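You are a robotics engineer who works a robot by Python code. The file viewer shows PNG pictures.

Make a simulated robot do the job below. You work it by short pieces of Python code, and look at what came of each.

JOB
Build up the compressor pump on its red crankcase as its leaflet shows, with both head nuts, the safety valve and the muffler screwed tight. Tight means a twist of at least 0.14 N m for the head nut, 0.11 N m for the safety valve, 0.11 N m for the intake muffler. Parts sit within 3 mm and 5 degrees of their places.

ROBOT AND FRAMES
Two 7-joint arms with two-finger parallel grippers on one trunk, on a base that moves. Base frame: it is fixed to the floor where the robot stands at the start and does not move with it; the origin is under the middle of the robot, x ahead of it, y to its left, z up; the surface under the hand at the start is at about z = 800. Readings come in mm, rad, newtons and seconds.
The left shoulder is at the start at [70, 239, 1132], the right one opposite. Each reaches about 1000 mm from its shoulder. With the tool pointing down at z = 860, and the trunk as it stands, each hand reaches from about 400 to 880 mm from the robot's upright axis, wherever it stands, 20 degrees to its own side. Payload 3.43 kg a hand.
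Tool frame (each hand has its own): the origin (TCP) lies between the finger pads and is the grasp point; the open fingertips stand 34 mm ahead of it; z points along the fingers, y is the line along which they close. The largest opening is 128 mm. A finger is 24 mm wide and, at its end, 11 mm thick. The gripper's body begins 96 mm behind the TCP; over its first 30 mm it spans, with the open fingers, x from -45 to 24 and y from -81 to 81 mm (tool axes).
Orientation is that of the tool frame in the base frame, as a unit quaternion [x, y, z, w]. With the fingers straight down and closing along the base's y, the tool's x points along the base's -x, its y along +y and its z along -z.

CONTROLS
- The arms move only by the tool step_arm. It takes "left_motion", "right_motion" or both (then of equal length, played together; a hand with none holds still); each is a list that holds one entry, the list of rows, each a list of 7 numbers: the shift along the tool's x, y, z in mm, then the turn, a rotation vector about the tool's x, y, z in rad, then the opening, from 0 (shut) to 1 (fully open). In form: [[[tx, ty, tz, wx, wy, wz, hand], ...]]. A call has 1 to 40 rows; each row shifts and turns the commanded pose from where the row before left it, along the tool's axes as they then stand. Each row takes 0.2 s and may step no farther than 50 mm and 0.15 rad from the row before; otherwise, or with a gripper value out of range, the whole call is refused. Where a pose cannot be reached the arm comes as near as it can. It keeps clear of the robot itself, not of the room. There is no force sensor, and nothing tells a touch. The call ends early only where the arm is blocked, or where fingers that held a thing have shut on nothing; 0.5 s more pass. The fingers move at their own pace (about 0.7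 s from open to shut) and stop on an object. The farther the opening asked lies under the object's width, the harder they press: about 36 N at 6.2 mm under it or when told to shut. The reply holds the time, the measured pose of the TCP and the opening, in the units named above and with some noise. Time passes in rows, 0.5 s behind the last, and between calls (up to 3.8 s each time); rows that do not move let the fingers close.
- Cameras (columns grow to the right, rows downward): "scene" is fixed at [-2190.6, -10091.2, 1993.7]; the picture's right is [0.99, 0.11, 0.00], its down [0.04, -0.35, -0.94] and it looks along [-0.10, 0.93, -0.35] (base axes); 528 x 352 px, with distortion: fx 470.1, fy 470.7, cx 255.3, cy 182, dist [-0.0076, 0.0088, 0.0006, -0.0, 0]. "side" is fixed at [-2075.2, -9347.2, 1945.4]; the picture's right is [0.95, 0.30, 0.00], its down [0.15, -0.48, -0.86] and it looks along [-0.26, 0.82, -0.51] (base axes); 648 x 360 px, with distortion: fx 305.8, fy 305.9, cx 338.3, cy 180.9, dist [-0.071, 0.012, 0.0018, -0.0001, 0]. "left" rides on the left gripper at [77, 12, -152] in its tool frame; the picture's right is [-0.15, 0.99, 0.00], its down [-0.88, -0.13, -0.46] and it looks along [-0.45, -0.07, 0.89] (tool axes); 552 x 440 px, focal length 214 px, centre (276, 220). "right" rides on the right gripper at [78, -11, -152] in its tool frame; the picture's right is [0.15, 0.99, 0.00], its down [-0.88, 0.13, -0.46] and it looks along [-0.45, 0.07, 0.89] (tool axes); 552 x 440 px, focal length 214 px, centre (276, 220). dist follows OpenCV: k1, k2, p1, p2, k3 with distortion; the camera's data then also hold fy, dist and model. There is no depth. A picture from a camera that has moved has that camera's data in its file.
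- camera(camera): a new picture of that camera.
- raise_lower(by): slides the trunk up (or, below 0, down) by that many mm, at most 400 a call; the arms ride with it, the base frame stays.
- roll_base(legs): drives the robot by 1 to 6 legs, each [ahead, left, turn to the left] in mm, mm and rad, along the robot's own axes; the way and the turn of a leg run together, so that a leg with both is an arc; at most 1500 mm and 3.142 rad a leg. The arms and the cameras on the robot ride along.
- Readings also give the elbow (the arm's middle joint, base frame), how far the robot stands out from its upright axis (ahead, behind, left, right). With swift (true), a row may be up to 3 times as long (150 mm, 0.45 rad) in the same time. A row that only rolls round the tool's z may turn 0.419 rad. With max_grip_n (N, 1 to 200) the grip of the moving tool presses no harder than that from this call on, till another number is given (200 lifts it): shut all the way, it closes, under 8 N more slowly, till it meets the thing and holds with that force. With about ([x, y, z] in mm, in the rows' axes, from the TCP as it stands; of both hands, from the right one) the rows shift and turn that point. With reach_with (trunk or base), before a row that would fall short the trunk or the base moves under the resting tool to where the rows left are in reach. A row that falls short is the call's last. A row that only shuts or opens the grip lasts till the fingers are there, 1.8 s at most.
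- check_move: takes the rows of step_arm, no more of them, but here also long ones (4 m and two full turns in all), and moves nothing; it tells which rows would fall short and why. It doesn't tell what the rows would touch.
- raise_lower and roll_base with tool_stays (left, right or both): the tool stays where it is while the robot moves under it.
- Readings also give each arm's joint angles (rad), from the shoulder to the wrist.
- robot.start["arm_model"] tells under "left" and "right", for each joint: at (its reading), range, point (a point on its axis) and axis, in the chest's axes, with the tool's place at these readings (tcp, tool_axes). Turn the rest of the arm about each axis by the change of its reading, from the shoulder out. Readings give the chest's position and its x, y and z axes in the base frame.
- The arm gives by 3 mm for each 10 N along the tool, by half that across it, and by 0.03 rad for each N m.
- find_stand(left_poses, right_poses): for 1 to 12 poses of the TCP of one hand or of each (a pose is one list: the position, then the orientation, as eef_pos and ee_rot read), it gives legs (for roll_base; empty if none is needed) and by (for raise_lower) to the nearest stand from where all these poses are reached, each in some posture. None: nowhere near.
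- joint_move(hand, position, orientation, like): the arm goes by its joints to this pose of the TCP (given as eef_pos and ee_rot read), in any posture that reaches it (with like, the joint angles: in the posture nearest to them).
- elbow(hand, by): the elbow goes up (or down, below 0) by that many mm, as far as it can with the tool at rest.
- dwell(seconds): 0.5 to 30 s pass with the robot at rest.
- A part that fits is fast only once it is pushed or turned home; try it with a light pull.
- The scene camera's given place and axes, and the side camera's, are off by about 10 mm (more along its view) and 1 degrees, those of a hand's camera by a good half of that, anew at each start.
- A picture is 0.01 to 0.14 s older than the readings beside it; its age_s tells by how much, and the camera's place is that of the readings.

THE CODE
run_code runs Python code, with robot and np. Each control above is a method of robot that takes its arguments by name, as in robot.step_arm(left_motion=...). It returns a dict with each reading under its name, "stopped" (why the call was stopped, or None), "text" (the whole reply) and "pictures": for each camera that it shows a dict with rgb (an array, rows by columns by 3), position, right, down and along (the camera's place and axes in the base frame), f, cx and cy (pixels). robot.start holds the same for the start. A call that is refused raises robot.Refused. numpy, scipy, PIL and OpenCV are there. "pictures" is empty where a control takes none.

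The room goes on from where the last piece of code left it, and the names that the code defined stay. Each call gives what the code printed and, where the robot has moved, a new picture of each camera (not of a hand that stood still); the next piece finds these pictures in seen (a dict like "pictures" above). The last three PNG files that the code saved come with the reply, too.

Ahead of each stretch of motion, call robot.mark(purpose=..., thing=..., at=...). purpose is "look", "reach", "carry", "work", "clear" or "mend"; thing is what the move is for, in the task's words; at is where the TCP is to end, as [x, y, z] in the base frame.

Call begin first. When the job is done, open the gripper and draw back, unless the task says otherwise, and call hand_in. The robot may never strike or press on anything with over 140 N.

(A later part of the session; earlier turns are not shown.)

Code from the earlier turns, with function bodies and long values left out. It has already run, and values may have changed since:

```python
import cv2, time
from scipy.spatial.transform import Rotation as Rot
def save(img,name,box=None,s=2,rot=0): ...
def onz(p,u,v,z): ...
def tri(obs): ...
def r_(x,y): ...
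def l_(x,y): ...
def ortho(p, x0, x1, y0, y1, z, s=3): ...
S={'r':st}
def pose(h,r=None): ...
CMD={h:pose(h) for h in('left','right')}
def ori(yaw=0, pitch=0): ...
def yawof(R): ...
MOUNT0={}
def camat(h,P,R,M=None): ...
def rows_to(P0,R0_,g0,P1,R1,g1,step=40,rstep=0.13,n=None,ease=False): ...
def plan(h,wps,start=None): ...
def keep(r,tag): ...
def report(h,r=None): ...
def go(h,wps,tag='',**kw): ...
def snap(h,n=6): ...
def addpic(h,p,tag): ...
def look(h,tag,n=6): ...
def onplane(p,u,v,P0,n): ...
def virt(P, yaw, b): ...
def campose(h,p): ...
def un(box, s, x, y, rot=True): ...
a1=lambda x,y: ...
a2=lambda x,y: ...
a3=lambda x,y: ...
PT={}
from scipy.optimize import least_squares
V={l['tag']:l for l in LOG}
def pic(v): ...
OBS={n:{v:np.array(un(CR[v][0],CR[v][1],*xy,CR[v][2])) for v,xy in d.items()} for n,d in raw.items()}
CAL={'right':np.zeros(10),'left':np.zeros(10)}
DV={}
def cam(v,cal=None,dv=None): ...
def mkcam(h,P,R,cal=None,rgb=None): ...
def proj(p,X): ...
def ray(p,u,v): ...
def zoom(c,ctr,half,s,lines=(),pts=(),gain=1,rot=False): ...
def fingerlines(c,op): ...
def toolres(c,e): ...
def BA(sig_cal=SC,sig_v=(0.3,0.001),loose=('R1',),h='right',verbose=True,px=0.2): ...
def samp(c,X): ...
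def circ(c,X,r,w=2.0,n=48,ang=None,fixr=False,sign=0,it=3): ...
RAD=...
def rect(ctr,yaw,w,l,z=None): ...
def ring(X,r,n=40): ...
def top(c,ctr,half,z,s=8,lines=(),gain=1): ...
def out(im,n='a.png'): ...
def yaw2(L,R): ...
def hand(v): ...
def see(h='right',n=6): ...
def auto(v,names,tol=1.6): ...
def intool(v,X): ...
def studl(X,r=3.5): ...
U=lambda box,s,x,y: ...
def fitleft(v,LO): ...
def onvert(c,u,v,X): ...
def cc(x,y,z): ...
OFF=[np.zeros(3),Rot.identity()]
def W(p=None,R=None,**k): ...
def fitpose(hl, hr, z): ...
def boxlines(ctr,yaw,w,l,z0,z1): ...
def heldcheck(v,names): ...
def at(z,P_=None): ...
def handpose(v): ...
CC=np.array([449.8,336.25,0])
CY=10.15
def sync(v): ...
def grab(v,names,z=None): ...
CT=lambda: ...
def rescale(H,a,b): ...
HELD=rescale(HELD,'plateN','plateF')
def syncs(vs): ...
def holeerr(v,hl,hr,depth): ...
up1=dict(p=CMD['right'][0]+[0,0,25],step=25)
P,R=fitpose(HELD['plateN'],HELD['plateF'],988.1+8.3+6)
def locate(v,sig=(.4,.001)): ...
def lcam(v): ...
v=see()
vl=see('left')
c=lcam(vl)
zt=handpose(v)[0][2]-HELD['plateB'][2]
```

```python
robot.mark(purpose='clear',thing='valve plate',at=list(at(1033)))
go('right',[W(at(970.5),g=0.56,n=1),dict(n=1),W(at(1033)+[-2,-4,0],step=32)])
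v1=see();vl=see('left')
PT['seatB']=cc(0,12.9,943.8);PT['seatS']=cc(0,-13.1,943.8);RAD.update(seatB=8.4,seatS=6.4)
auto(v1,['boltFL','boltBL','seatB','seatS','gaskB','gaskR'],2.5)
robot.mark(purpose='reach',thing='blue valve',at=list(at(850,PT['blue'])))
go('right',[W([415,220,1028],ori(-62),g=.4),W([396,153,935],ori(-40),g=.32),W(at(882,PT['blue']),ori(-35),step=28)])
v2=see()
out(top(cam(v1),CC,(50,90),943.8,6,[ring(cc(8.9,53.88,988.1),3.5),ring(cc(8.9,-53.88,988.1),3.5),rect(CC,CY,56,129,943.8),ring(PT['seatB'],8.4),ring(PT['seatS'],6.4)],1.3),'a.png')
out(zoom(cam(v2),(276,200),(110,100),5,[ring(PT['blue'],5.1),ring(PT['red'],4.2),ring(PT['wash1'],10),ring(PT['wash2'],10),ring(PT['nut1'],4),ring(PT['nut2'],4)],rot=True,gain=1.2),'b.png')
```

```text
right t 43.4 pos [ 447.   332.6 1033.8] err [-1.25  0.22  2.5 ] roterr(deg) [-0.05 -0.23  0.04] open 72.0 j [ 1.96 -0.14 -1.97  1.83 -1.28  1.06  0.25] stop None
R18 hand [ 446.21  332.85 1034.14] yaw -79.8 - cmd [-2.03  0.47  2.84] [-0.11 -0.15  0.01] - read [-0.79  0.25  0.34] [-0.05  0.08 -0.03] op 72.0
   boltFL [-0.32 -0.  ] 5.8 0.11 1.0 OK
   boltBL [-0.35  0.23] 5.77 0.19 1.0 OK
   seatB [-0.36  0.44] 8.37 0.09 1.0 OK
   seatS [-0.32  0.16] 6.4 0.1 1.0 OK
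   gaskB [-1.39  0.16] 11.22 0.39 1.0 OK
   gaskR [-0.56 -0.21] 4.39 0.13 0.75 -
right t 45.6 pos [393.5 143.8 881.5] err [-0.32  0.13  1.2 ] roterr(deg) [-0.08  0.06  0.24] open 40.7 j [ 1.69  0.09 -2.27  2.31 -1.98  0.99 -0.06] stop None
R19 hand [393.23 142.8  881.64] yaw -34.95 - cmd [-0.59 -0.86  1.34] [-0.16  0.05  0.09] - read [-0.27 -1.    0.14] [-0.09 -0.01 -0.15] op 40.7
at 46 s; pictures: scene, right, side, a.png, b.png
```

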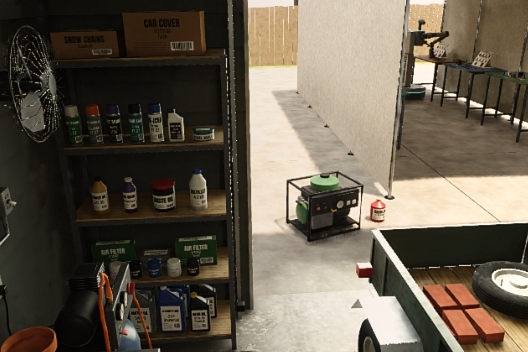

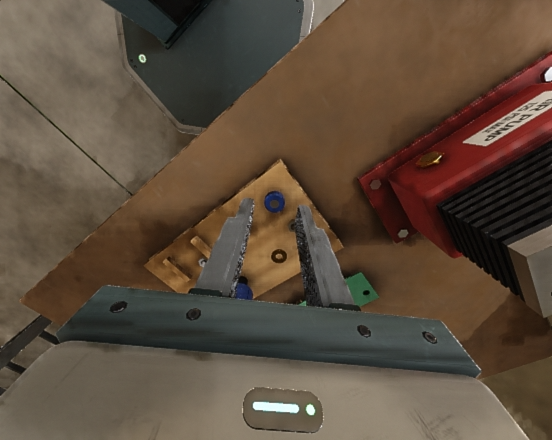

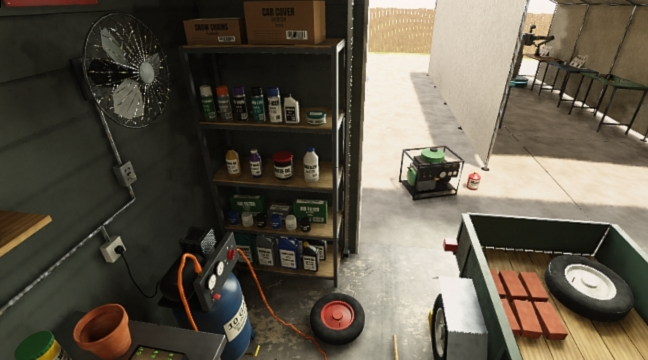

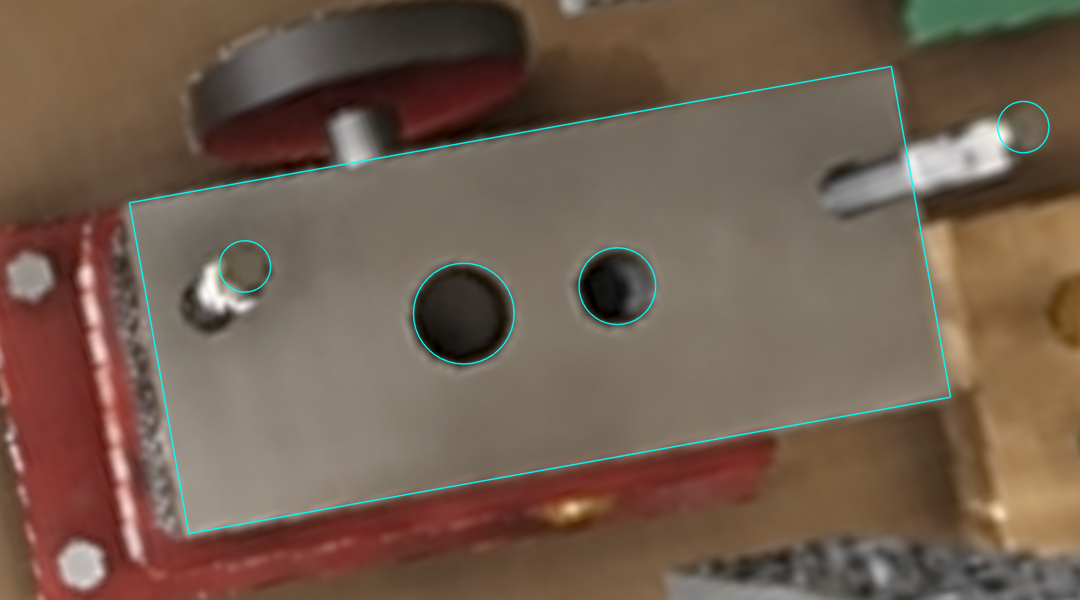

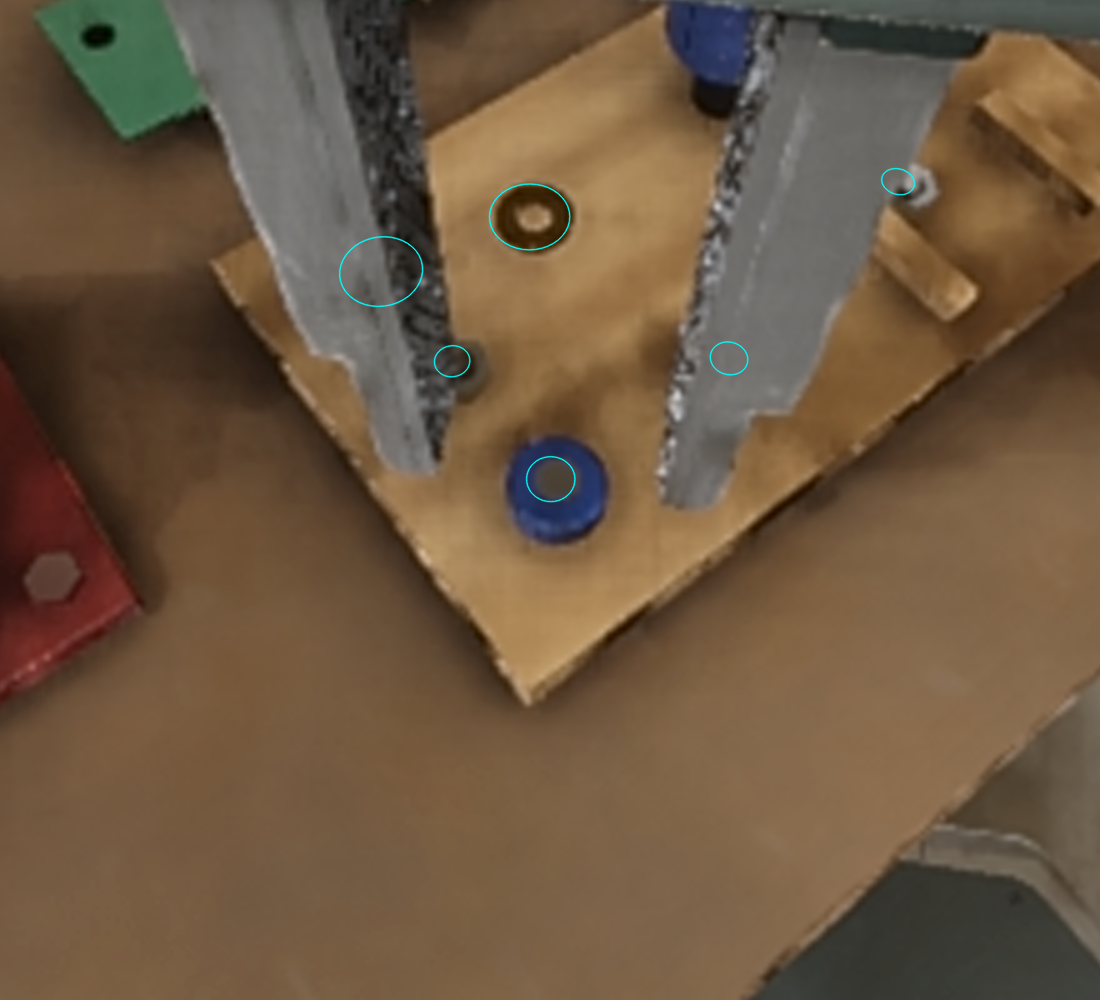

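```python
OBS['gaskB'].pop('R18');locate('R18')
for n in('seatB','seatS'): PT[n]=onz(cam('R18'),*OBS[n]['R18'],943.8);print(n,PT[n])
RAD.update(gaskL=4.5,gaskR=4.5,blue=5.0,wash1=10.2,wash2=10.2)
auto('R19',['blue','wash2','boltFR','boltBR','gaskL'],2.5)
BA(sig_v=(.4,.001),verbose=1)
for n in('blue','red','wash1','wash2','nut1','nut2','studL','studR'): print(n,PT[n])
# tray top height by photo-consistency of the wood grain
def ncc(z,va,vb,boxes):
    s=[]
    for b in boxes:
        A_,B_=[ortho(cam(v),*b,z,2).astype(float).mean(-1) for v in(va,vb)]
        A_,B_=[cv2.GaussianBlur(x,(0,0),2)-cv2.GaussianBlur(x,(0,0),8) for x in(A_,B_)]
        s.append(np.corrcoef(A_.ravel(),B_.ravel())[0,1])
    return np.mean(s)
for va,vb in(('R3','R5'),('R19','R5'),('R19','R4'),('R3','R4'),('R19','R6')):
    zs=np.arange(808,822,.5);s=[ncc(z,va,vb,[(410,450,105,138),(415,448,60,105)]) for z in zs];print(va,vb,zs[np.argmax(s)],round(max(s),2))
out(np.vstack([np.hstack([top(cam(v),(440,75),(85,135),814,2.5) for v in vs]) for vs in(('R3','R4'),('R5','R19'))]))
out(zoom(cam('R6'),(55,285),(55,45),10,[ring(at(z,PT['blue']),10.5) for z in(814,824)],rot=True,gain=1.3),'b.png')
```

```text
R18 dv [ 0.28 -0.22  0.15] [ 0.01 -0.01 -0.01]
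seatB [447.48 349.15 943.8 ]
seatS [452.09 323.26 943.8 ]
   blue [-0.74 -1.26] 4.83 0.1 1.0 OK
   wash2 [-0.94 -0.95] 10.23 0.19 1.0 OK
   boltFR [-0.98 -0.78] 5.47 0.19 1.0 OK
   boltBR [-0.86 -0.8 ] 5.68 0.19 1.0 OK
   gaskL [-0.72 -0.66] 4.65 0.1 1.0 OK
cost 48.6 n 202 dt [ 7.64  0.49 -0.59] +- [0.36 0.13 0.83] drot [ 0.62 -0.28  0.19] +- [0.07 0.06 0.05] f,k1,c [-0.0, -0.0, 0.1126, -0.1634] [0.001, 0.0, 0.2085, 0.2428]
tool [ 0.88  2.33  1.7  -0.42  0.95 -0.  ] [-0.1  0.1  0.1 -1.3  0.3  0.5 -1.9  0.6  0.1 -0.4 -0.5  0.1 -0.1  0.3 -0.9  0.9 -0.2 -0.8  0.5 -0.3  0.4  0.8 -0.3  0.4 -0.4  1.  -0. ]
R1 rms 0.06 [ 0.74 -0.06  0.13] [ 0.02 -0.02  0.07] []
R10 rms 0.06 [-0.34  0.39 -0.25] [-0.01 -0.03  0.  ] []
R12 rms 0.11 [ 0.03 -0.24 -0.11] [0.06 0.   0.03] []
R13 rms 0.02 [-0.38 -0.41  0.09] [-0.01  0.02  0.03] []
R15 rms 0.05 [0.23 0.27 0.01] [ 0.02 -0.02 -0.01] []
R17 rms 0.04 [ 0.1  -0.18  0.03] [-0.01 -0.01 -0.  ] []
R18 rms 0.04 [ 0.07 -0.12 -0.  ] [-0.01 -0.01 -0.01] []
R19 rms 0.09 [ 0.43  0.55 -0.04] [ 0.01 -0.01 -0.02] []
R2 rms 0.16 [ 0.32 -0.2   0.4 ] [-0.05 -0.03 -0.04] []
R3 rms 0.1 [-0.48  0.31 -0.05] [0.   0.   0.06] []
R4 rms 0.11 [ 0.05  0.03 -0.18] [0.03 0.02 0.05] []
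R5 rms 0.08 [-0.13 -0.22  0.45] [-0.03  0.02 -0.05] []
R6 rms 0.04 [ 0.01  0.25 -0.23] [ 0.01 -0.01 -0.01] []
R7 rms 0.07 [ 0.45 -0.02 -0.1 ] [-0. -0.  0.] []
R8 rms 0.08 [-0.04 -0.17 -0.01] [-0.02  0.    0.01] []
R9 rms 0.09 [-0.32 -0.25 -0.04] [-0.02  0.03  0.02] []
blue [392.87 143.36 824.64]
red [401.5   94.28 823.23]
wash1 [462.9  154.14 815.82]
wash2 [461.33 114.69 815.52]
nut1 [429.86 149.86 821.03]
nut2 [425.98  30.82 822.03]
studL [449.13 390.99 988.04]
studR [467.63 284.36 987.8 ]
R3 R5 814.5 0.95
R19 R5 815.0 0.49
R19 R4 815.5 0.52
R3 R4 814.5 0.96
R19 R6 815.5 0.39
at 46 s; pictures: a.png, b.png
```

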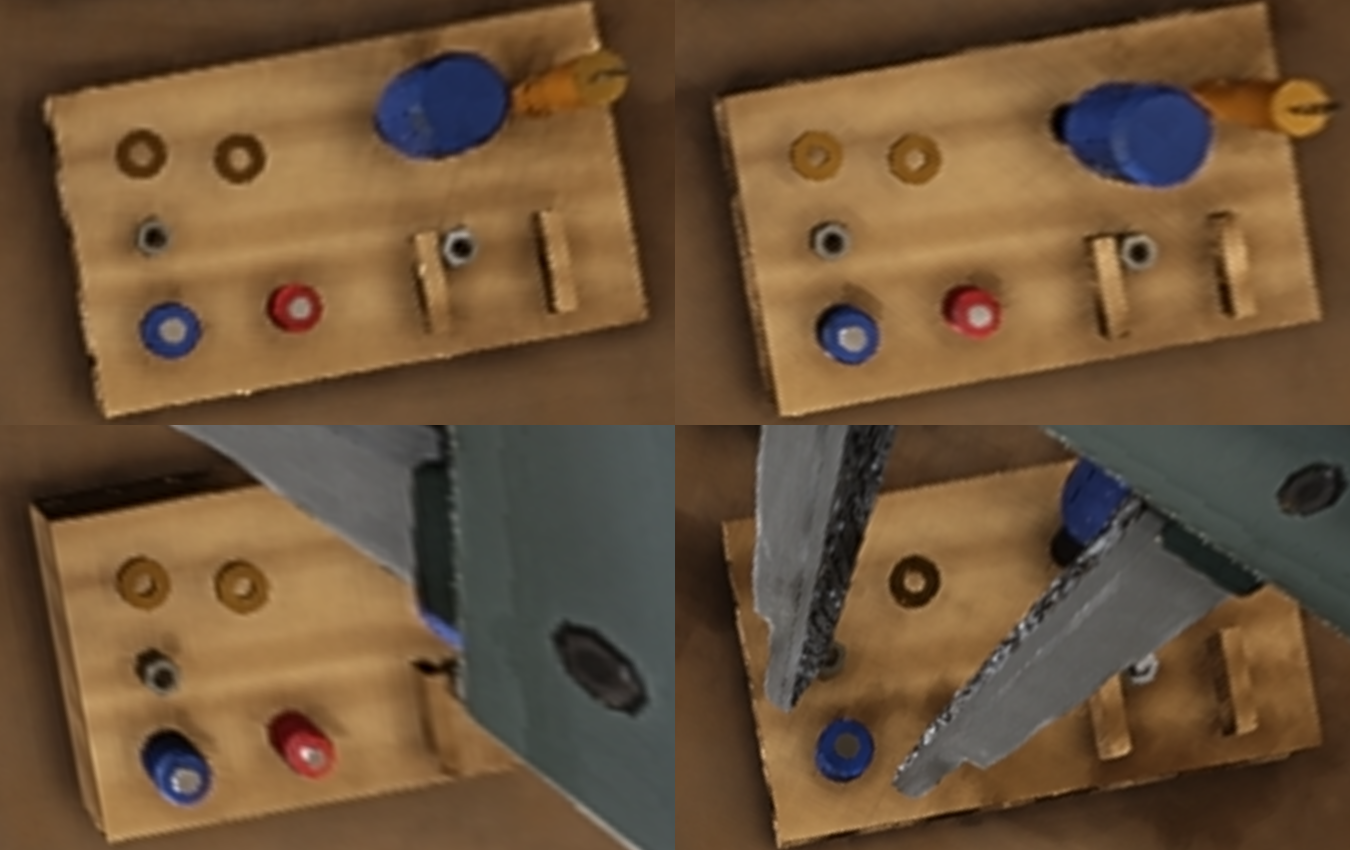

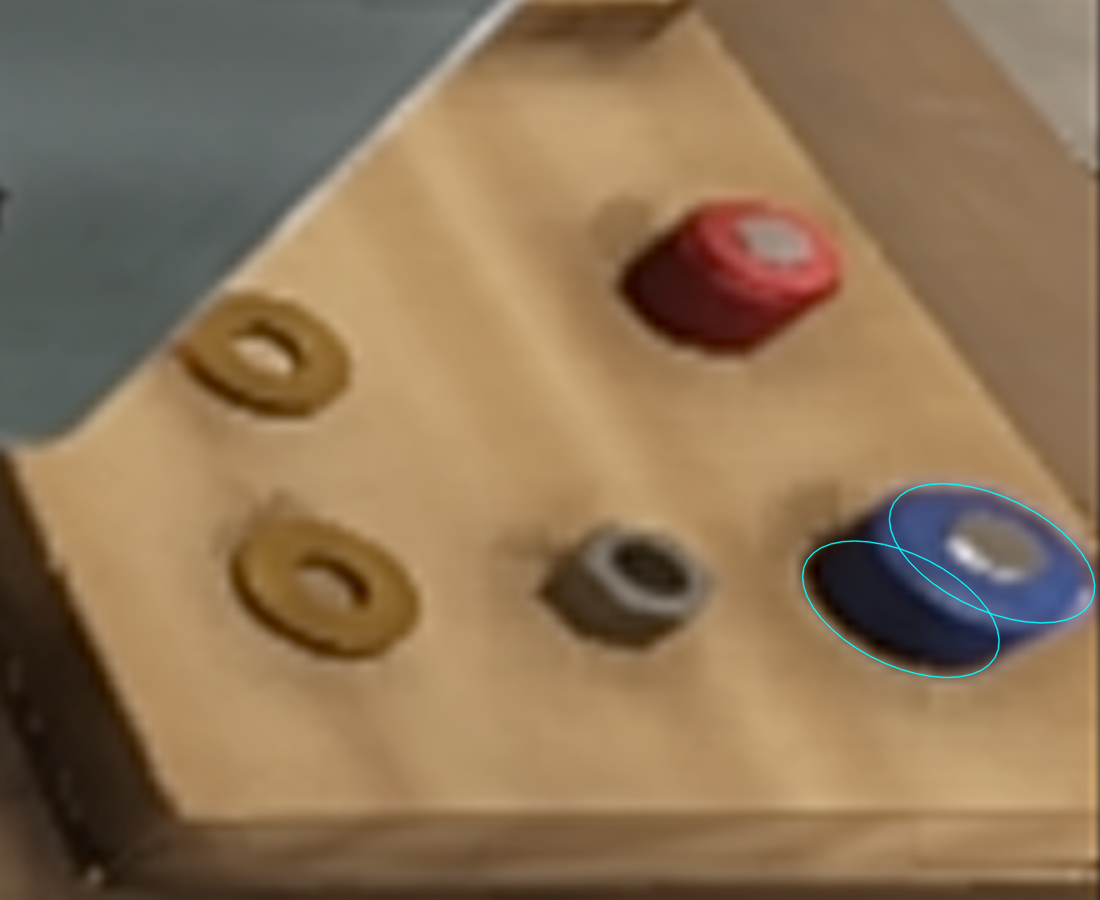

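```python
sync('R19')
r=go('right',[W(at(860,PT['blue']),ori(-35),g=.28,step=22),W(at(851,PT['blue']),step=9)])
go('right',[dict(g=0,n=1)],max_grip_n=40)
v=see();HELD=grab(v,['blue']);auto(v,['boltFR','boltBR','wash2'],2.5);locate(v)
assert 17<S['r']['right_opening']<24
up1=dict(p=CMD['right'][0]+[0,0,24],step=12)
syncs(['R12','R15','R16','R18']);R=ori(CY-90)
P=at(943.8+9.6+16,PT['seatB'])-R.apply(HELD['blue']);print(P)
robot.mark(purpose='carry',thing='blue valve',at=list(P-[0,0,16]))
go('right',[up1,W([395,175,955],ori(-48)),W([400,240,1005],ori(-64)),W([425,333,1008],R),W(P,R,step=15)])
v=see();vl=see('left');heldcheck(v,HELD);auto(v,['boltFL','boltBL','seatS'],2.5);locate(v)
c=cam(v);X=c['P']+c['R'].apply(HELD['blue']);print('valve - seat',X-PT['seatB'])
out(zoom(lcam(vl),(145,180),(40,35),12,[ring(PT['seatB'],8.4),ring(X-[0,0,9.6],10.3)],rot=True,gain=1.3))
out(top(c,CC,(50,90),943.8,6,[ring(cc(8.9,53.88,988.1),3.5),ring(cc(8.9,-53.88,988.1),3.5),rect(CC,CY,56,129,943.8),ring(PT['seatB'],8.4),ring(PT['seatS'],6.4)],1.3),'b.png')
```

```text
right t 46.6 pos [392.9 143.1 850.4] err [-0.13 -0.57  0.7 ] roterr(deg) [-0.08 -0.11  0.16] open 35.9 j [ 1.58  0.12 -2.25  2.27 -2.05  1.06 -0.08] stop None
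right t 47.1 pos [392.9 143.  850.7] err [-0.13 -0.67  1.  ] roterr(deg) [-0.18 -0.07  0.16] open 20.5 j [ 1.59  0.12 -2.25  2.27 -2.05  1.06 -0.08] stop None
R20 hand [393.05 143.38 850.6 ] yaw -34.93 - cmd [ 0.02 -0.29  0.9 ] [-0.19 -0.03  0.15] - read [ 0.15  0.38 -0.1 ] [-0.    0.04 -0.02] op 20.5
   blue [-0.15  0.51] (4.95, 0.16, 1.0) [ 0.59  0.21 25.96]
   boltFR [-0.15 -0.23] 5.48 0.15 1.0 OK
   boltBR [-0.78 -0.29] 5.58 0.19 1.0 OK
   wash2 [-0.44  0.83] 10.67 0.2 0.94 OK
R20 dv [-0.35 -0.19  0.94] [ 0.02 -0.03 -0.  ]
off [-1.38  0.29  1.94] [-0.16 -0.17  0.04]
[447.37 348.53 995.36]
right t 50.4 pos [448.1 348.6 993.9] err [-0.65  0.36  0.49] roterr(deg) [-0.16 -0.17 -0.04] open 20.5 j [ 1.77 -0.14 -1.9   1.77 -1.45  1.19  0.29] stop None
R21 hand [447.99 348.5  994.86] yaw -79.92 - cmd [-0.76  0.26  1.45] [-0.17 -0.19 -0.03] - read [-0.11 -0.1   0.96] [-0.01 -0.02  0.01] op 20.5
  slip blue [-0.01 -0.22] (4.87, 0.11, 1.0)
   boltFL [0.35 0.21] 5.79 0.15 1.0 OK
   boltBL [0.48 0.13] 5.67 0.11 1.0 OK
   seatS [0.17 0.09] 6.4 0.1 0.81 -
R21 dv [-0.29 -0.12 -0.04] [-0.01  0.02  0.01]
valve - seat [ 0.33 -0.16 25.07]
at 50 s; pictures: scene, right, side, a.png, b.png
```

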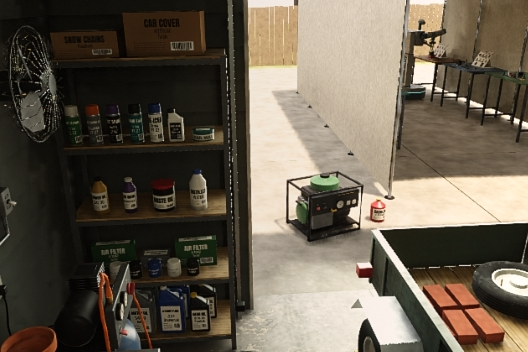

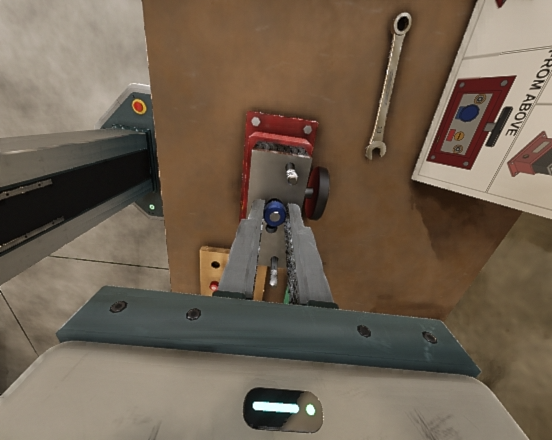

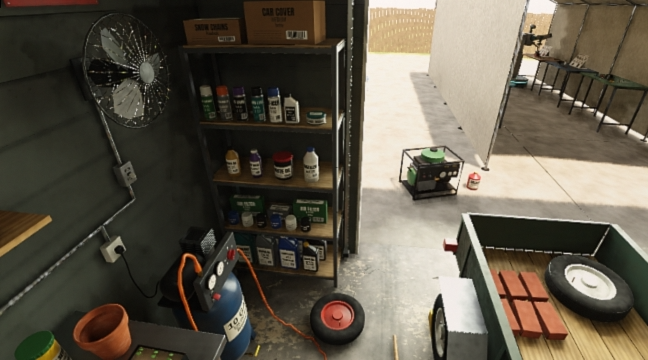

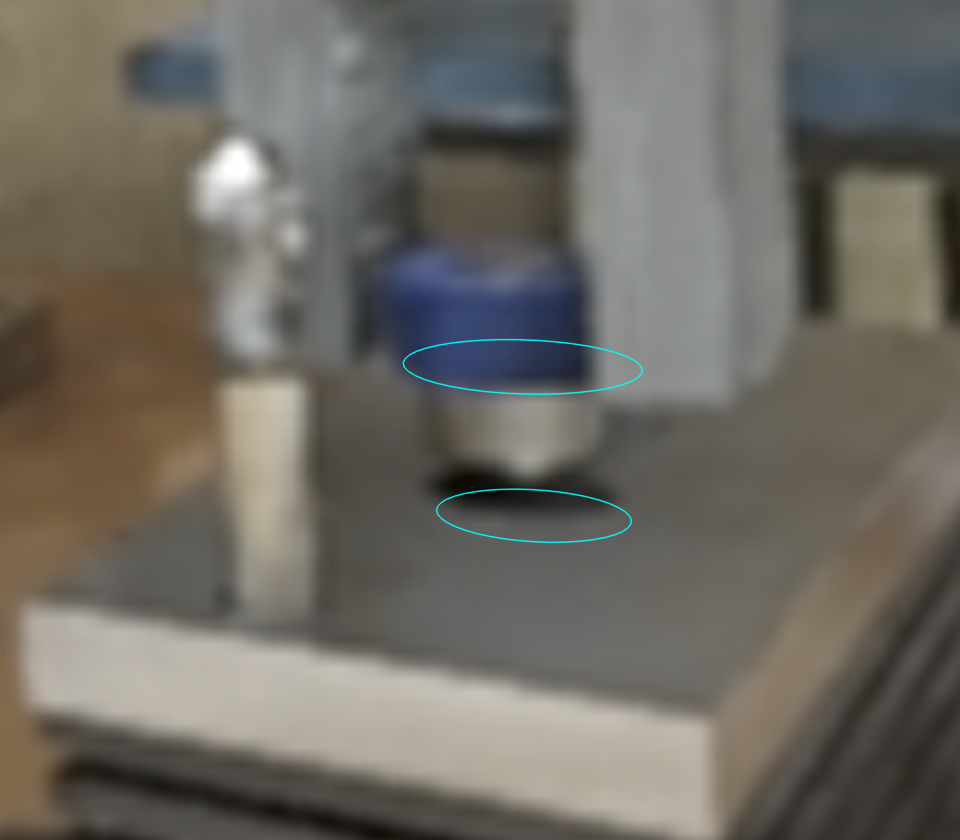

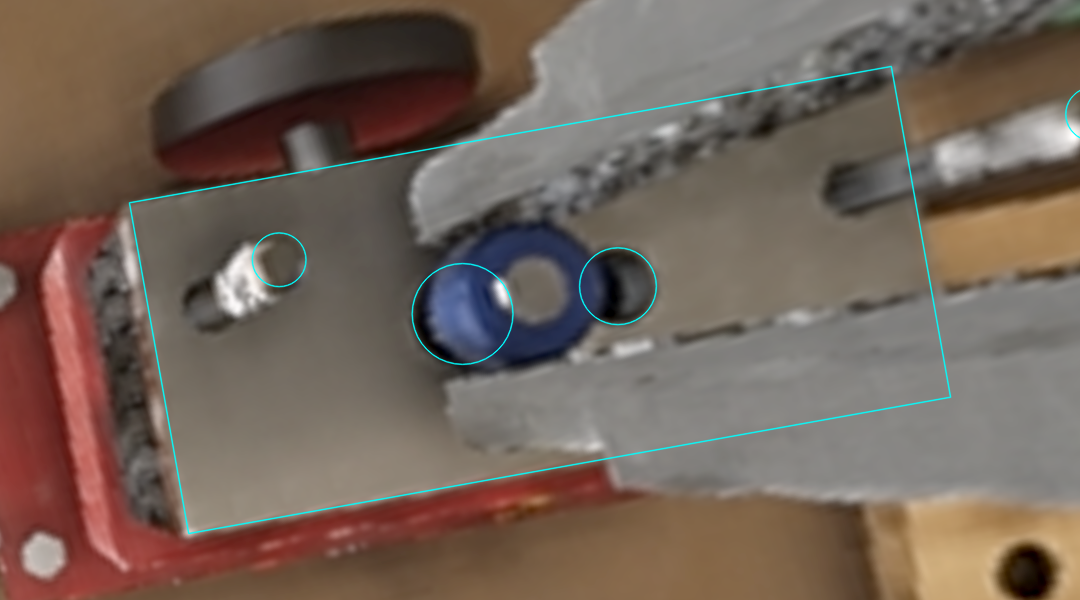

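```python
OFF[0]=np.array([-1.2,.3,1.7])
r=go('right',[W(at(984),step=6),W(at(975.5),step=4.5)])
v=see();vl=see('left');heldcheck(v,HELD);auto(v,['boltFL','boltBL','seatS'],2.5);locate(v)
c=cam(v);X=c['P']+c['R'].apply(HELD['blue']);print('valve - seat',X-PT['seatB'])
out(zoom(lcam(vl),(145,180),(40,35),12,rot=True,gain=1.3))
```

```text
right t 51.5 pos [447.7 348.4 980.5] err [-0.87  0.17  6.7 ] roterr(deg) [-0.06 -0.4   0.03] open 20.5 j [ 1.75 -0.15 -1.92  1.76 -1.47  1.18  0.29] stop None
R22 hand [447.5  348.02 980.48] yaw -79.89 - cmd [-1.07 -0.22  6.68] [-0.08 -0.32  0.  ] - read [-0.2  -0.38 -0.02] [-0.02  0.08 -0.03] op 20.5
  slip blue [-0.02 -0.29] (4.85, 0.11, 1.0)
   boltFL [ 0.67 -0.38] 5.73 0.19 1.0 OK
   boltBL [ 0.59 -0.61] 5.62 0.1 1.0 OK
   seatS [ 0.25 -0.01] 6.41 0.1 1.0 OK
R22 dv [-0.37  0.3   0.36] [0.04 0.04 0.03]
valve - seat [-0.19 -0.16 11.08]
at 52 s; pictures: scene, right, side, a.png
```

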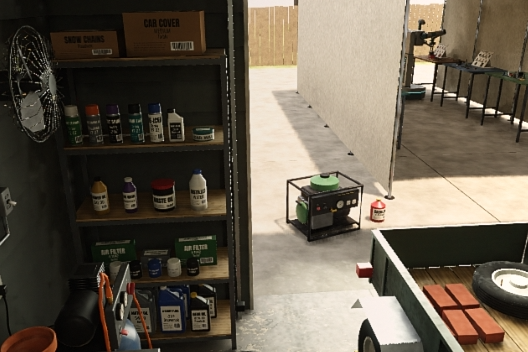

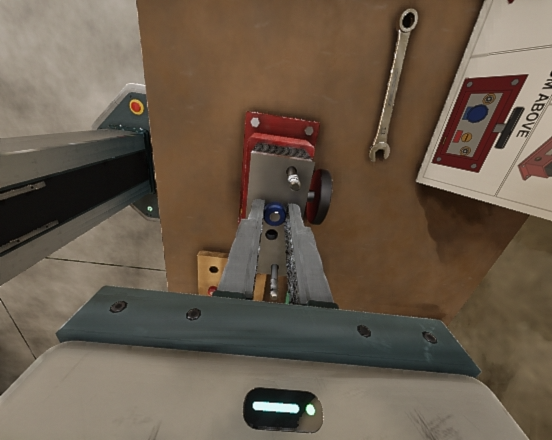

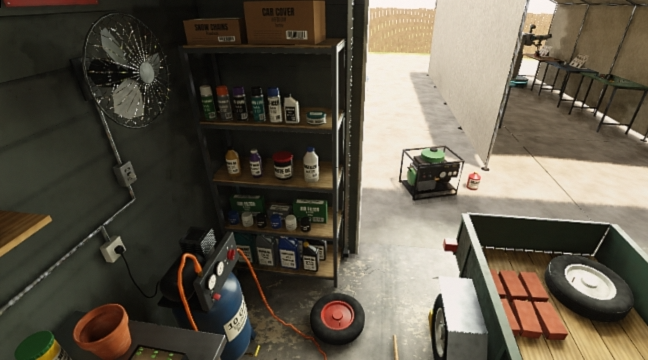

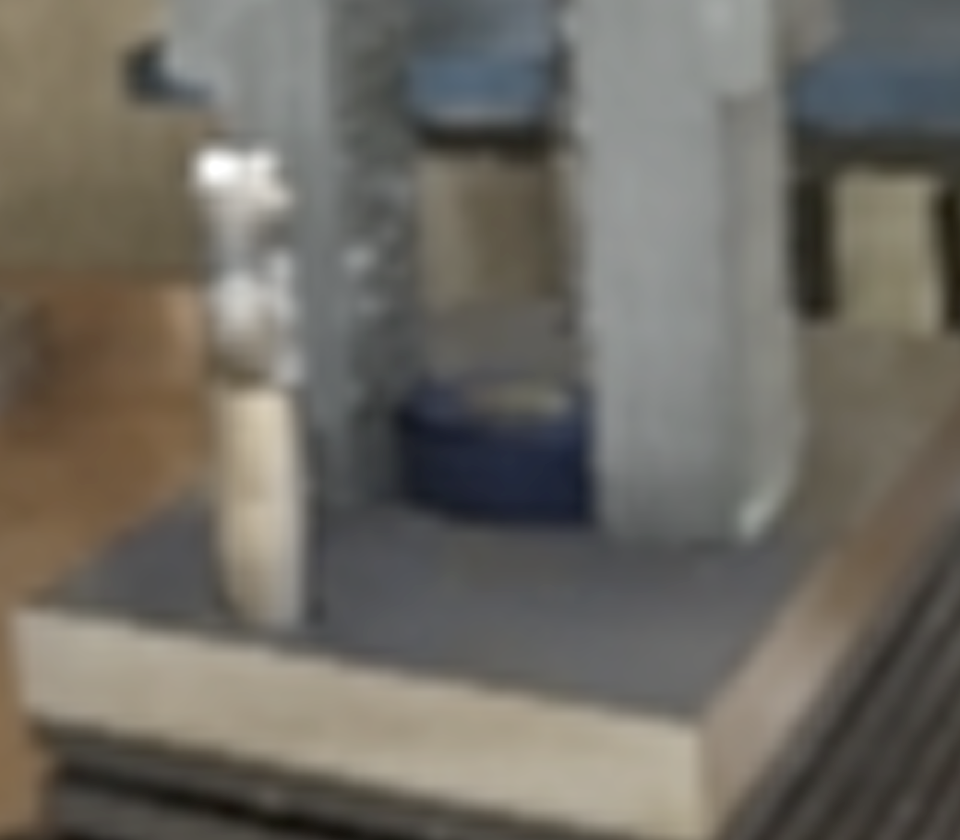

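```python
robot.mark(purpose='work',thing='blue valve',at=list(at(980)))
r=go('right',[W(at(971.5),n=1)])
v=see();vl=see('left');heldcheck(v,HELD);auto(v,['boltFL','boltBL','seatS'],2.5);locate(v)
c=cam(v);X=c['P']+c['R'].apply(HELD['blue']);print('valve - seat',X-PT['seatB'])
print({n:OBS[n][v]-OBS[n]['R22'] for n in('seatS','boltFL','boltBL') if v in OBS[n]})
out(zoom(lcam(vl),(145,180),(40,35),12,rot=True,gain=1.3))
```

```text
right t 52.0 pos [446.6 347.8 979.3] err [-1.97 -0.43  9.5 ] roterr(deg) [-0.07 -0.24  0.03] open 20.5 j [ 1.74 -0.15 -1.92  1.76 -1.47  1.18  0.29] stop None
R23 hand [446.67 348.4  980.35] yaw -79.98 - cmd [-1.9   0.17 10.55] [-0.07 -0.22 -0.08] - read [0.07 0.6  1.05] [-0.    0.02 -0.12] op 20.5
  slip blue [ 0.06 -0.4 ] (4.95, 0.14, 1.0)
   boltFL [-0.43 -0.09] 5.76 0.1 1.0 OK
   boltBL [-0.3  -0.31] 5.56 0.1 1.0 OK
   seatS [-0.51  0.06] 6.44 0.1 1.0 OK
R23 dv [0.39 0.1  0.19] [ 0.02 -0.    0.02]
valve - seat [-0.28  0.02 10.79]
{'seatS': array([0.07, 0.36]), 'boltFL': array([-0.08,  0.12]), 'boltBL': array([0.09, 0.08])}
at 52 s; pictures: scene, side, a.png
```

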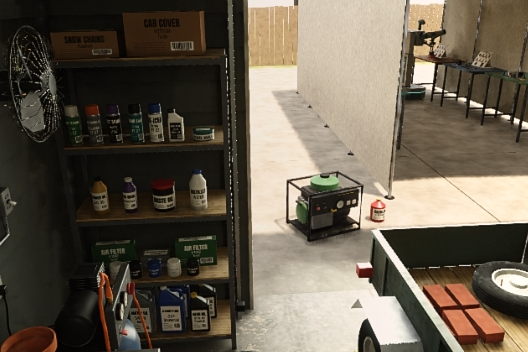

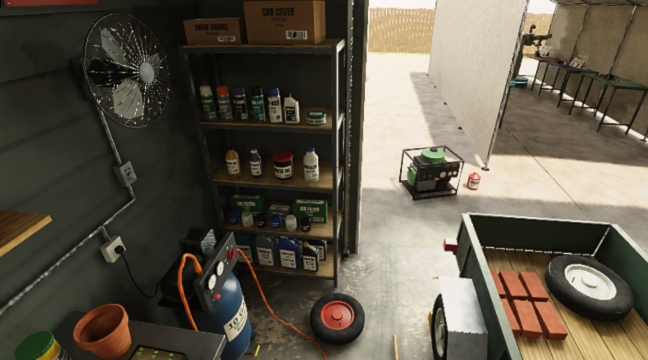

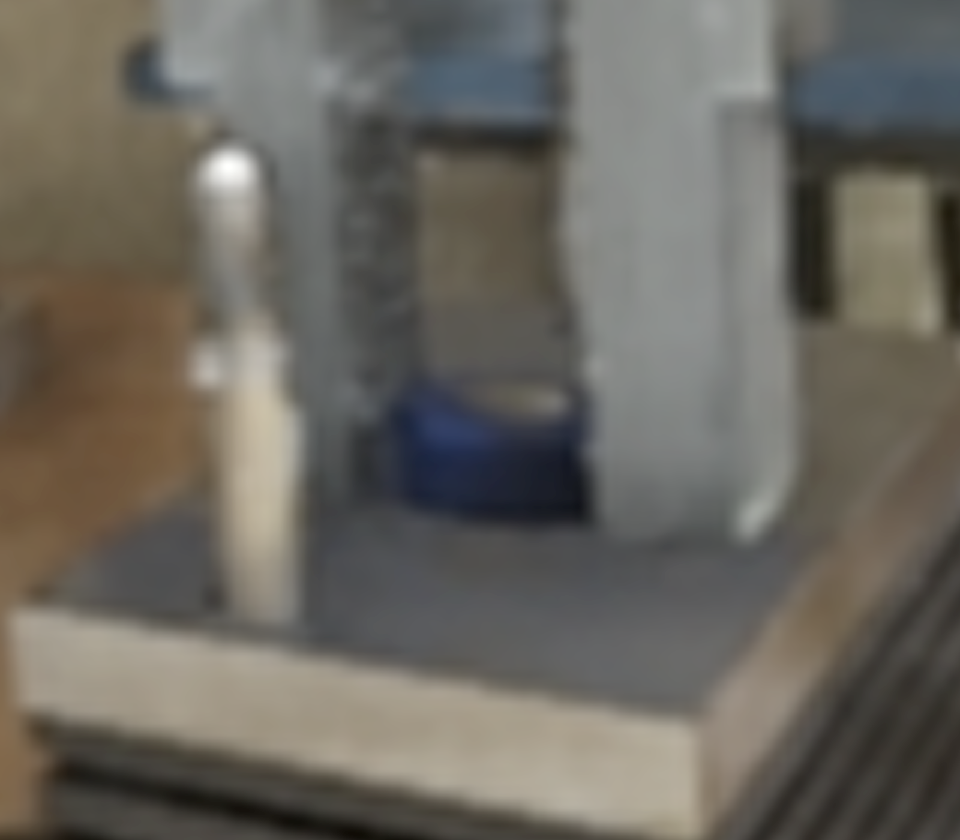

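```python
robot.mark(purpose='clear',thing='blue valve',at=[425,335,1006])
go('right',[W(at(980),n=1),dict(g=.27,n=1),W(at(1000),step=20),W([420,330,1006])])
v1=see()
robot.mark(purpose='reach',thing='red valve',at=list(at(850,PT['red'])))
syncs(['R19','R20'])
go('right',[W([400,240,1000]),W([401,115,925],ori(-72),g=.25),W(at(872,PT['red']),ori(-70),step=30)])
v2=see();RAD['red']=4.2
auto(v2,['red','wash2','wash1','gaskL','gaskR'],2.5)
auto(v1,['boltFL','boltBL','seatS'],2.5);locate(v1)
out(top(cam(v1),CC,(50,90),943.8,6,[ring(PT['seatB']+[0,0,10.8],5),ring(PT['seatS'],6.4)],1.3),'a.png')
out(zoom(cam(v2),(276,200),(110,100),5,[ring(PT['red'],4.2),ring(PT['wash1'],10),ring(PT['wash2'],10),ring(PT['nut1'],4),ring(PT['nut2'],4)],rot=True,gain=1.2),'b.png')
```

```text
right t 53.7 pos [ 420.5  330.4 1005.1] err [-0.7  0.7  0.8] roterr(deg) [-0.23 -0.25  0.03] open 34.4 j [ 1.81 -0.13 -1.89  1.88 -1.45  1.17  0.38] stop None
R24 hand [ 420.36  330.34 1005.45] yaw -79.95 - cmd [-0.84  0.64  1.15] [-0.16 -0.25 -0.05] - read [-0.14 -0.06  0.35] [ 0.07  0.   -0.09] op 34.4
off [-0.25 -0.4   1.57] [-0.16 -0.01  0.11]
right t 56.1 pos [400.9  94.8 871.1] err [-0.85  0.12  0.67] roterr(deg) [ 0.07  0.11 -0.1 ] open 31.5 j [ 1.6   0.27 -2.25  2.38 -2.08  1.1   0.48] stop None
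R25 hand [399.48  95.06 871.09] yaw -70.24 - cmd [-2.27  0.38  0.67] [ 0.07  0.17 -0.13] - read [-1.42  0.26 -0.01] [ 0.01  0.06 -0.03] op 31.5
   red [-1.13 -0.06] 4.27 0.11 1.0 OK
   wash2 [-1.69  0.59] 10.3 0.19 1.0 OK
   wash1 [-1.78  0.45] 10.34 0.19 1.0 OK
   gaskL [-2.02  0.41] 4.65 0.09 1.0 OK
   gaskR [-2.43  1.01] 4.54 0.18 1.0 -
   boltFL [0.35 0.28] 5.74 0.12 1.0 OK
   boltBL [0.39 0.27] 5.6 0.11 1.0 OK
   seatS [0.66 0.25] 6.38 0.23 0.65 -
R24 dv [-0.25 -0.2  -0.04] [-0.02  0.02  0.01]
at 56 s; pictures: scene, right, side, a.png, b.png
```

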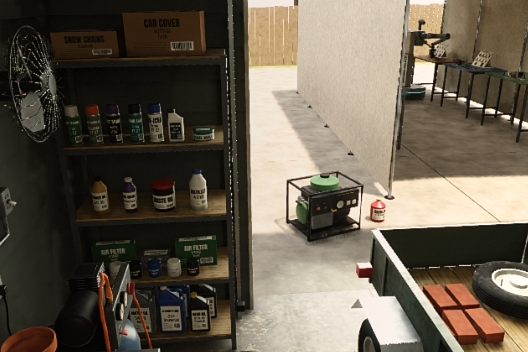

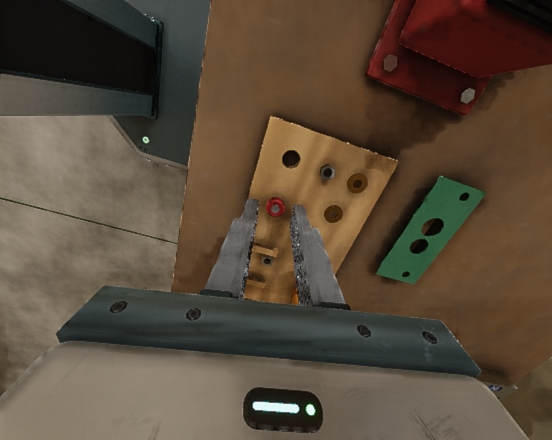

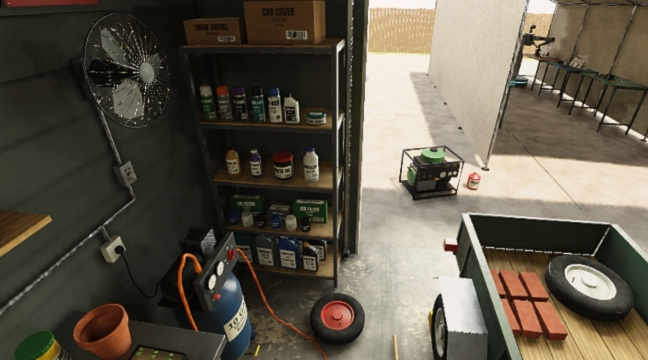

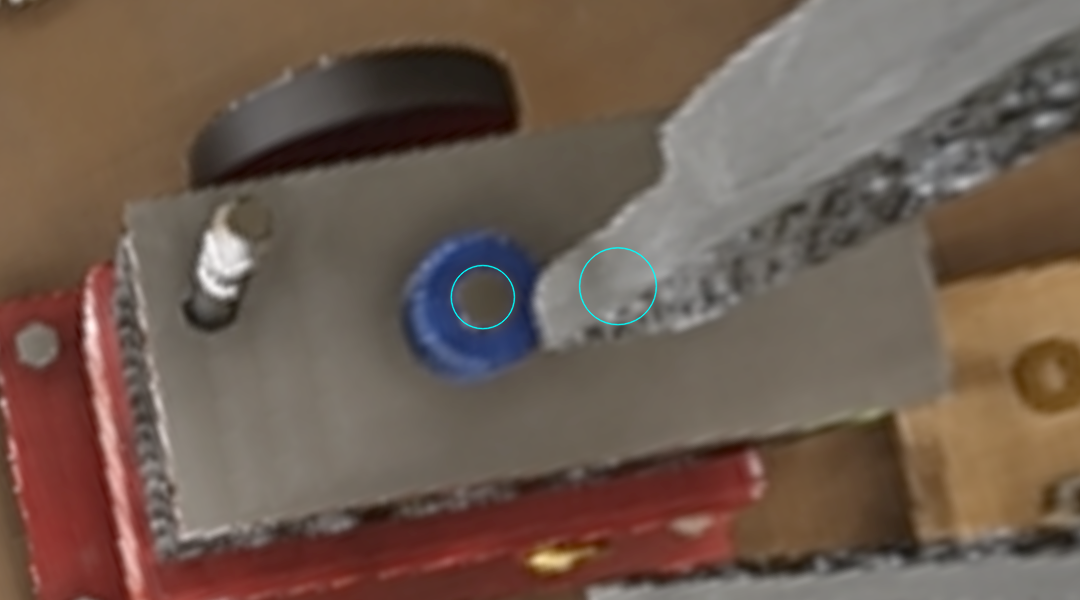

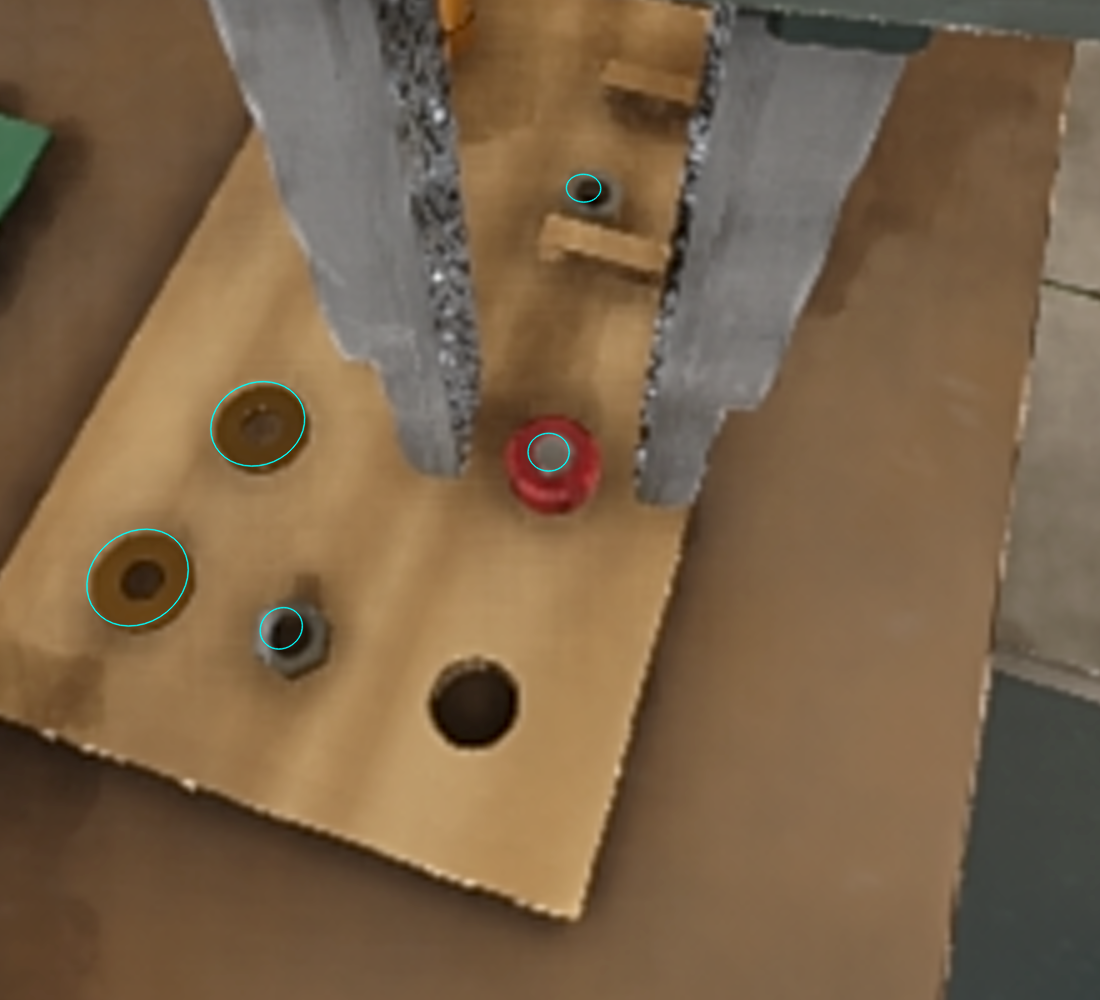

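```python
auto('R25',['boltFR','boltBR','gaskR','gaskB'],3.5)
for n in('seatS','seatB'): OBS[n]={k:u for k,u in OBS[n].items()}
BA(sig_v=(.55,.001),verbose=0);print(PT['red'],PT['seatS'])
PT['red'][2]=PT['blue'][2];PT['red']=onz(cam('R25'),*OBS['red']['R25'],PT['blue'][2]);print(PT['red'])
syncs(['R25','R20'])
r=go('right',[W(at(851,PT['red']),ori(-70),step=11)])
go('right',[dict(g=0,n=1)],max_grip_n=40)
v=see();auto(v,['boltFR','boltBR','wash2','wash1','gaskL'],2.5);locate(v);HELD=grab(v,['red'])
assert 15<S['r']['right_opening']<22
up1=dict(p=CMD['right'][0]+[0,0,24],step=12)
syncs(['R21','R24','R18']);R=ori(CY-90)
P=at(954.6+15,PT['seatS'])-R.apply(HELD['red']);print(P)
robot.mark(purpose='carry',thing='red valve',at=list(P-[0,0,15]))
go('right',[up1,W([398,150,960],ori(-73)),W([402,235,1008],ori(-77)),W([428,312,1012],R),W(P,R,step=16)])
v=see();vl=see('left');heldcheck(v,HELD);auto(v,['boltFL','boltBL'],2.5);locate(v)
c=cam(v);X=c['P']+c['R'].apply(HELD['red']);print('valve - seat',X-PT['seatS'])
print('blue',circ(c,at(954.6,PT['seatB']),4.9),PT['seatB'])
out(zoom(lcam(vl),(145,180),(40,35),12,rot=True,gain=1.3))
```

```text
boltFR [-1.65  0.32] 5.57 0.2 1.0 OK
   boltBR [-1.72  0.35] 5.59 0.19 1.0 OK
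   gaskR [-2.43  1.01] 4.54 0.18 1.0 OK
   gaskB [-2.23  0.68] 11.55 0.18 1.0 OK
cost 53.8 n 243 dt [ 7.6   0.56 -0.81] +- [0.39 0.14 0.85] drot [ 0.61 -0.3   0.26] +- [0.07 0.06 0.06] f,k1,c [-0.0, -0.0, 0.097, 0.0254] [0.001, 0.0, 0.2048, 0.2313]
[401.28  94.37 823.35] [452.03 323.1  942.92]
[401.17  94.57 824.67]
off [-0.86 -0.01  1.21] [-0.06  0.04 -0.02]
right t 57.1 pos [399.9  94.4 850.6] err [-2.13 -0.18  0.81] roterr(deg) [-0.15  0.11  0.18] open 31.5 j [ 1.54  0.28 -2.25  2.35 -2.12  1.12  0.46] stop None
right t 57.6 pos [399.9  94.4 851. ] err [-2.13 -0.18  1.21] roterr(deg) [-0.25  0.17  0.18] open 17.4 j [ 1.55  0.27 -2.25  2.35 -2.11  1.12  0.46] stop None
R26 hand [400.01  94.32 851.54] yaw -69.9 - cmd [-2.02 -0.25  1.75] [-0.21  0.18  0.08] - read [ 0.11 -0.08  0.54] [ 0.04  0.   -0.1 ] op 17.4
   boltFR [-0.84 -0.15] 5.51 0.2 1.0 OK
   boltBR [-0.91 -0.15] 5.6 0.19 1.0 OK
   wash2 [-0.98 -0.39] 10.33 0.21 1.0 OK
   wash1 [-1.02 -0.43] 10.38 0.15 1.0 OK
   gaskL [-0.69 -0.32] 4.91 0.1 0.98 OK
R26 dv [ 1.01  0.3  -0.19] [-0.02 -0.01  0.01]
   red [-0.1  -0.19] (4.34, 0.21, 1.0) [-0.19  0.05 26.68]
off [-1.33  0.31  1.79] [-0.15 -0.19 -0.02]
[451.95 323.28 996.28]
right t 61.0 pos [452.1 324.1 995.4] err [-1.18  1.13  0.91] roterr(deg) [ 0.01 -0.18  0.22] open 17.4 j [ 1.75 -0.08 -1.88  1.84 -1.48  1.21  0.3 ] stop None
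R27 hand [451.98 323.95 995.38] yaw -79.67 - cmd [-1.3   0.99  0.89] [-0.03 -0.19  0.16] - read [-0.12 -0.15 -0.02] [-0.04 -0.01 -0.06] op 17.4
  slip red [-0.07  0.08] (4.39, 0.19, 1.0)
   boltFL [0.53 0.65] 5.62 0.29 1.0 OK
   boltBL [0.4  0.62] 5.67 0.11 1.0 OK
R27 dv [-0.32 -0.47  0.03] [-0.03  0.02  0.01]
valve - seat [-0.3   0.24 25.82]
blue (array([447.17, 348.5 , 954.6 ]), 4.71, 0.09, 1.0) [447.48 349.15 943.8 ]
at 61 s; pictures: scene, right, side, a.png
```

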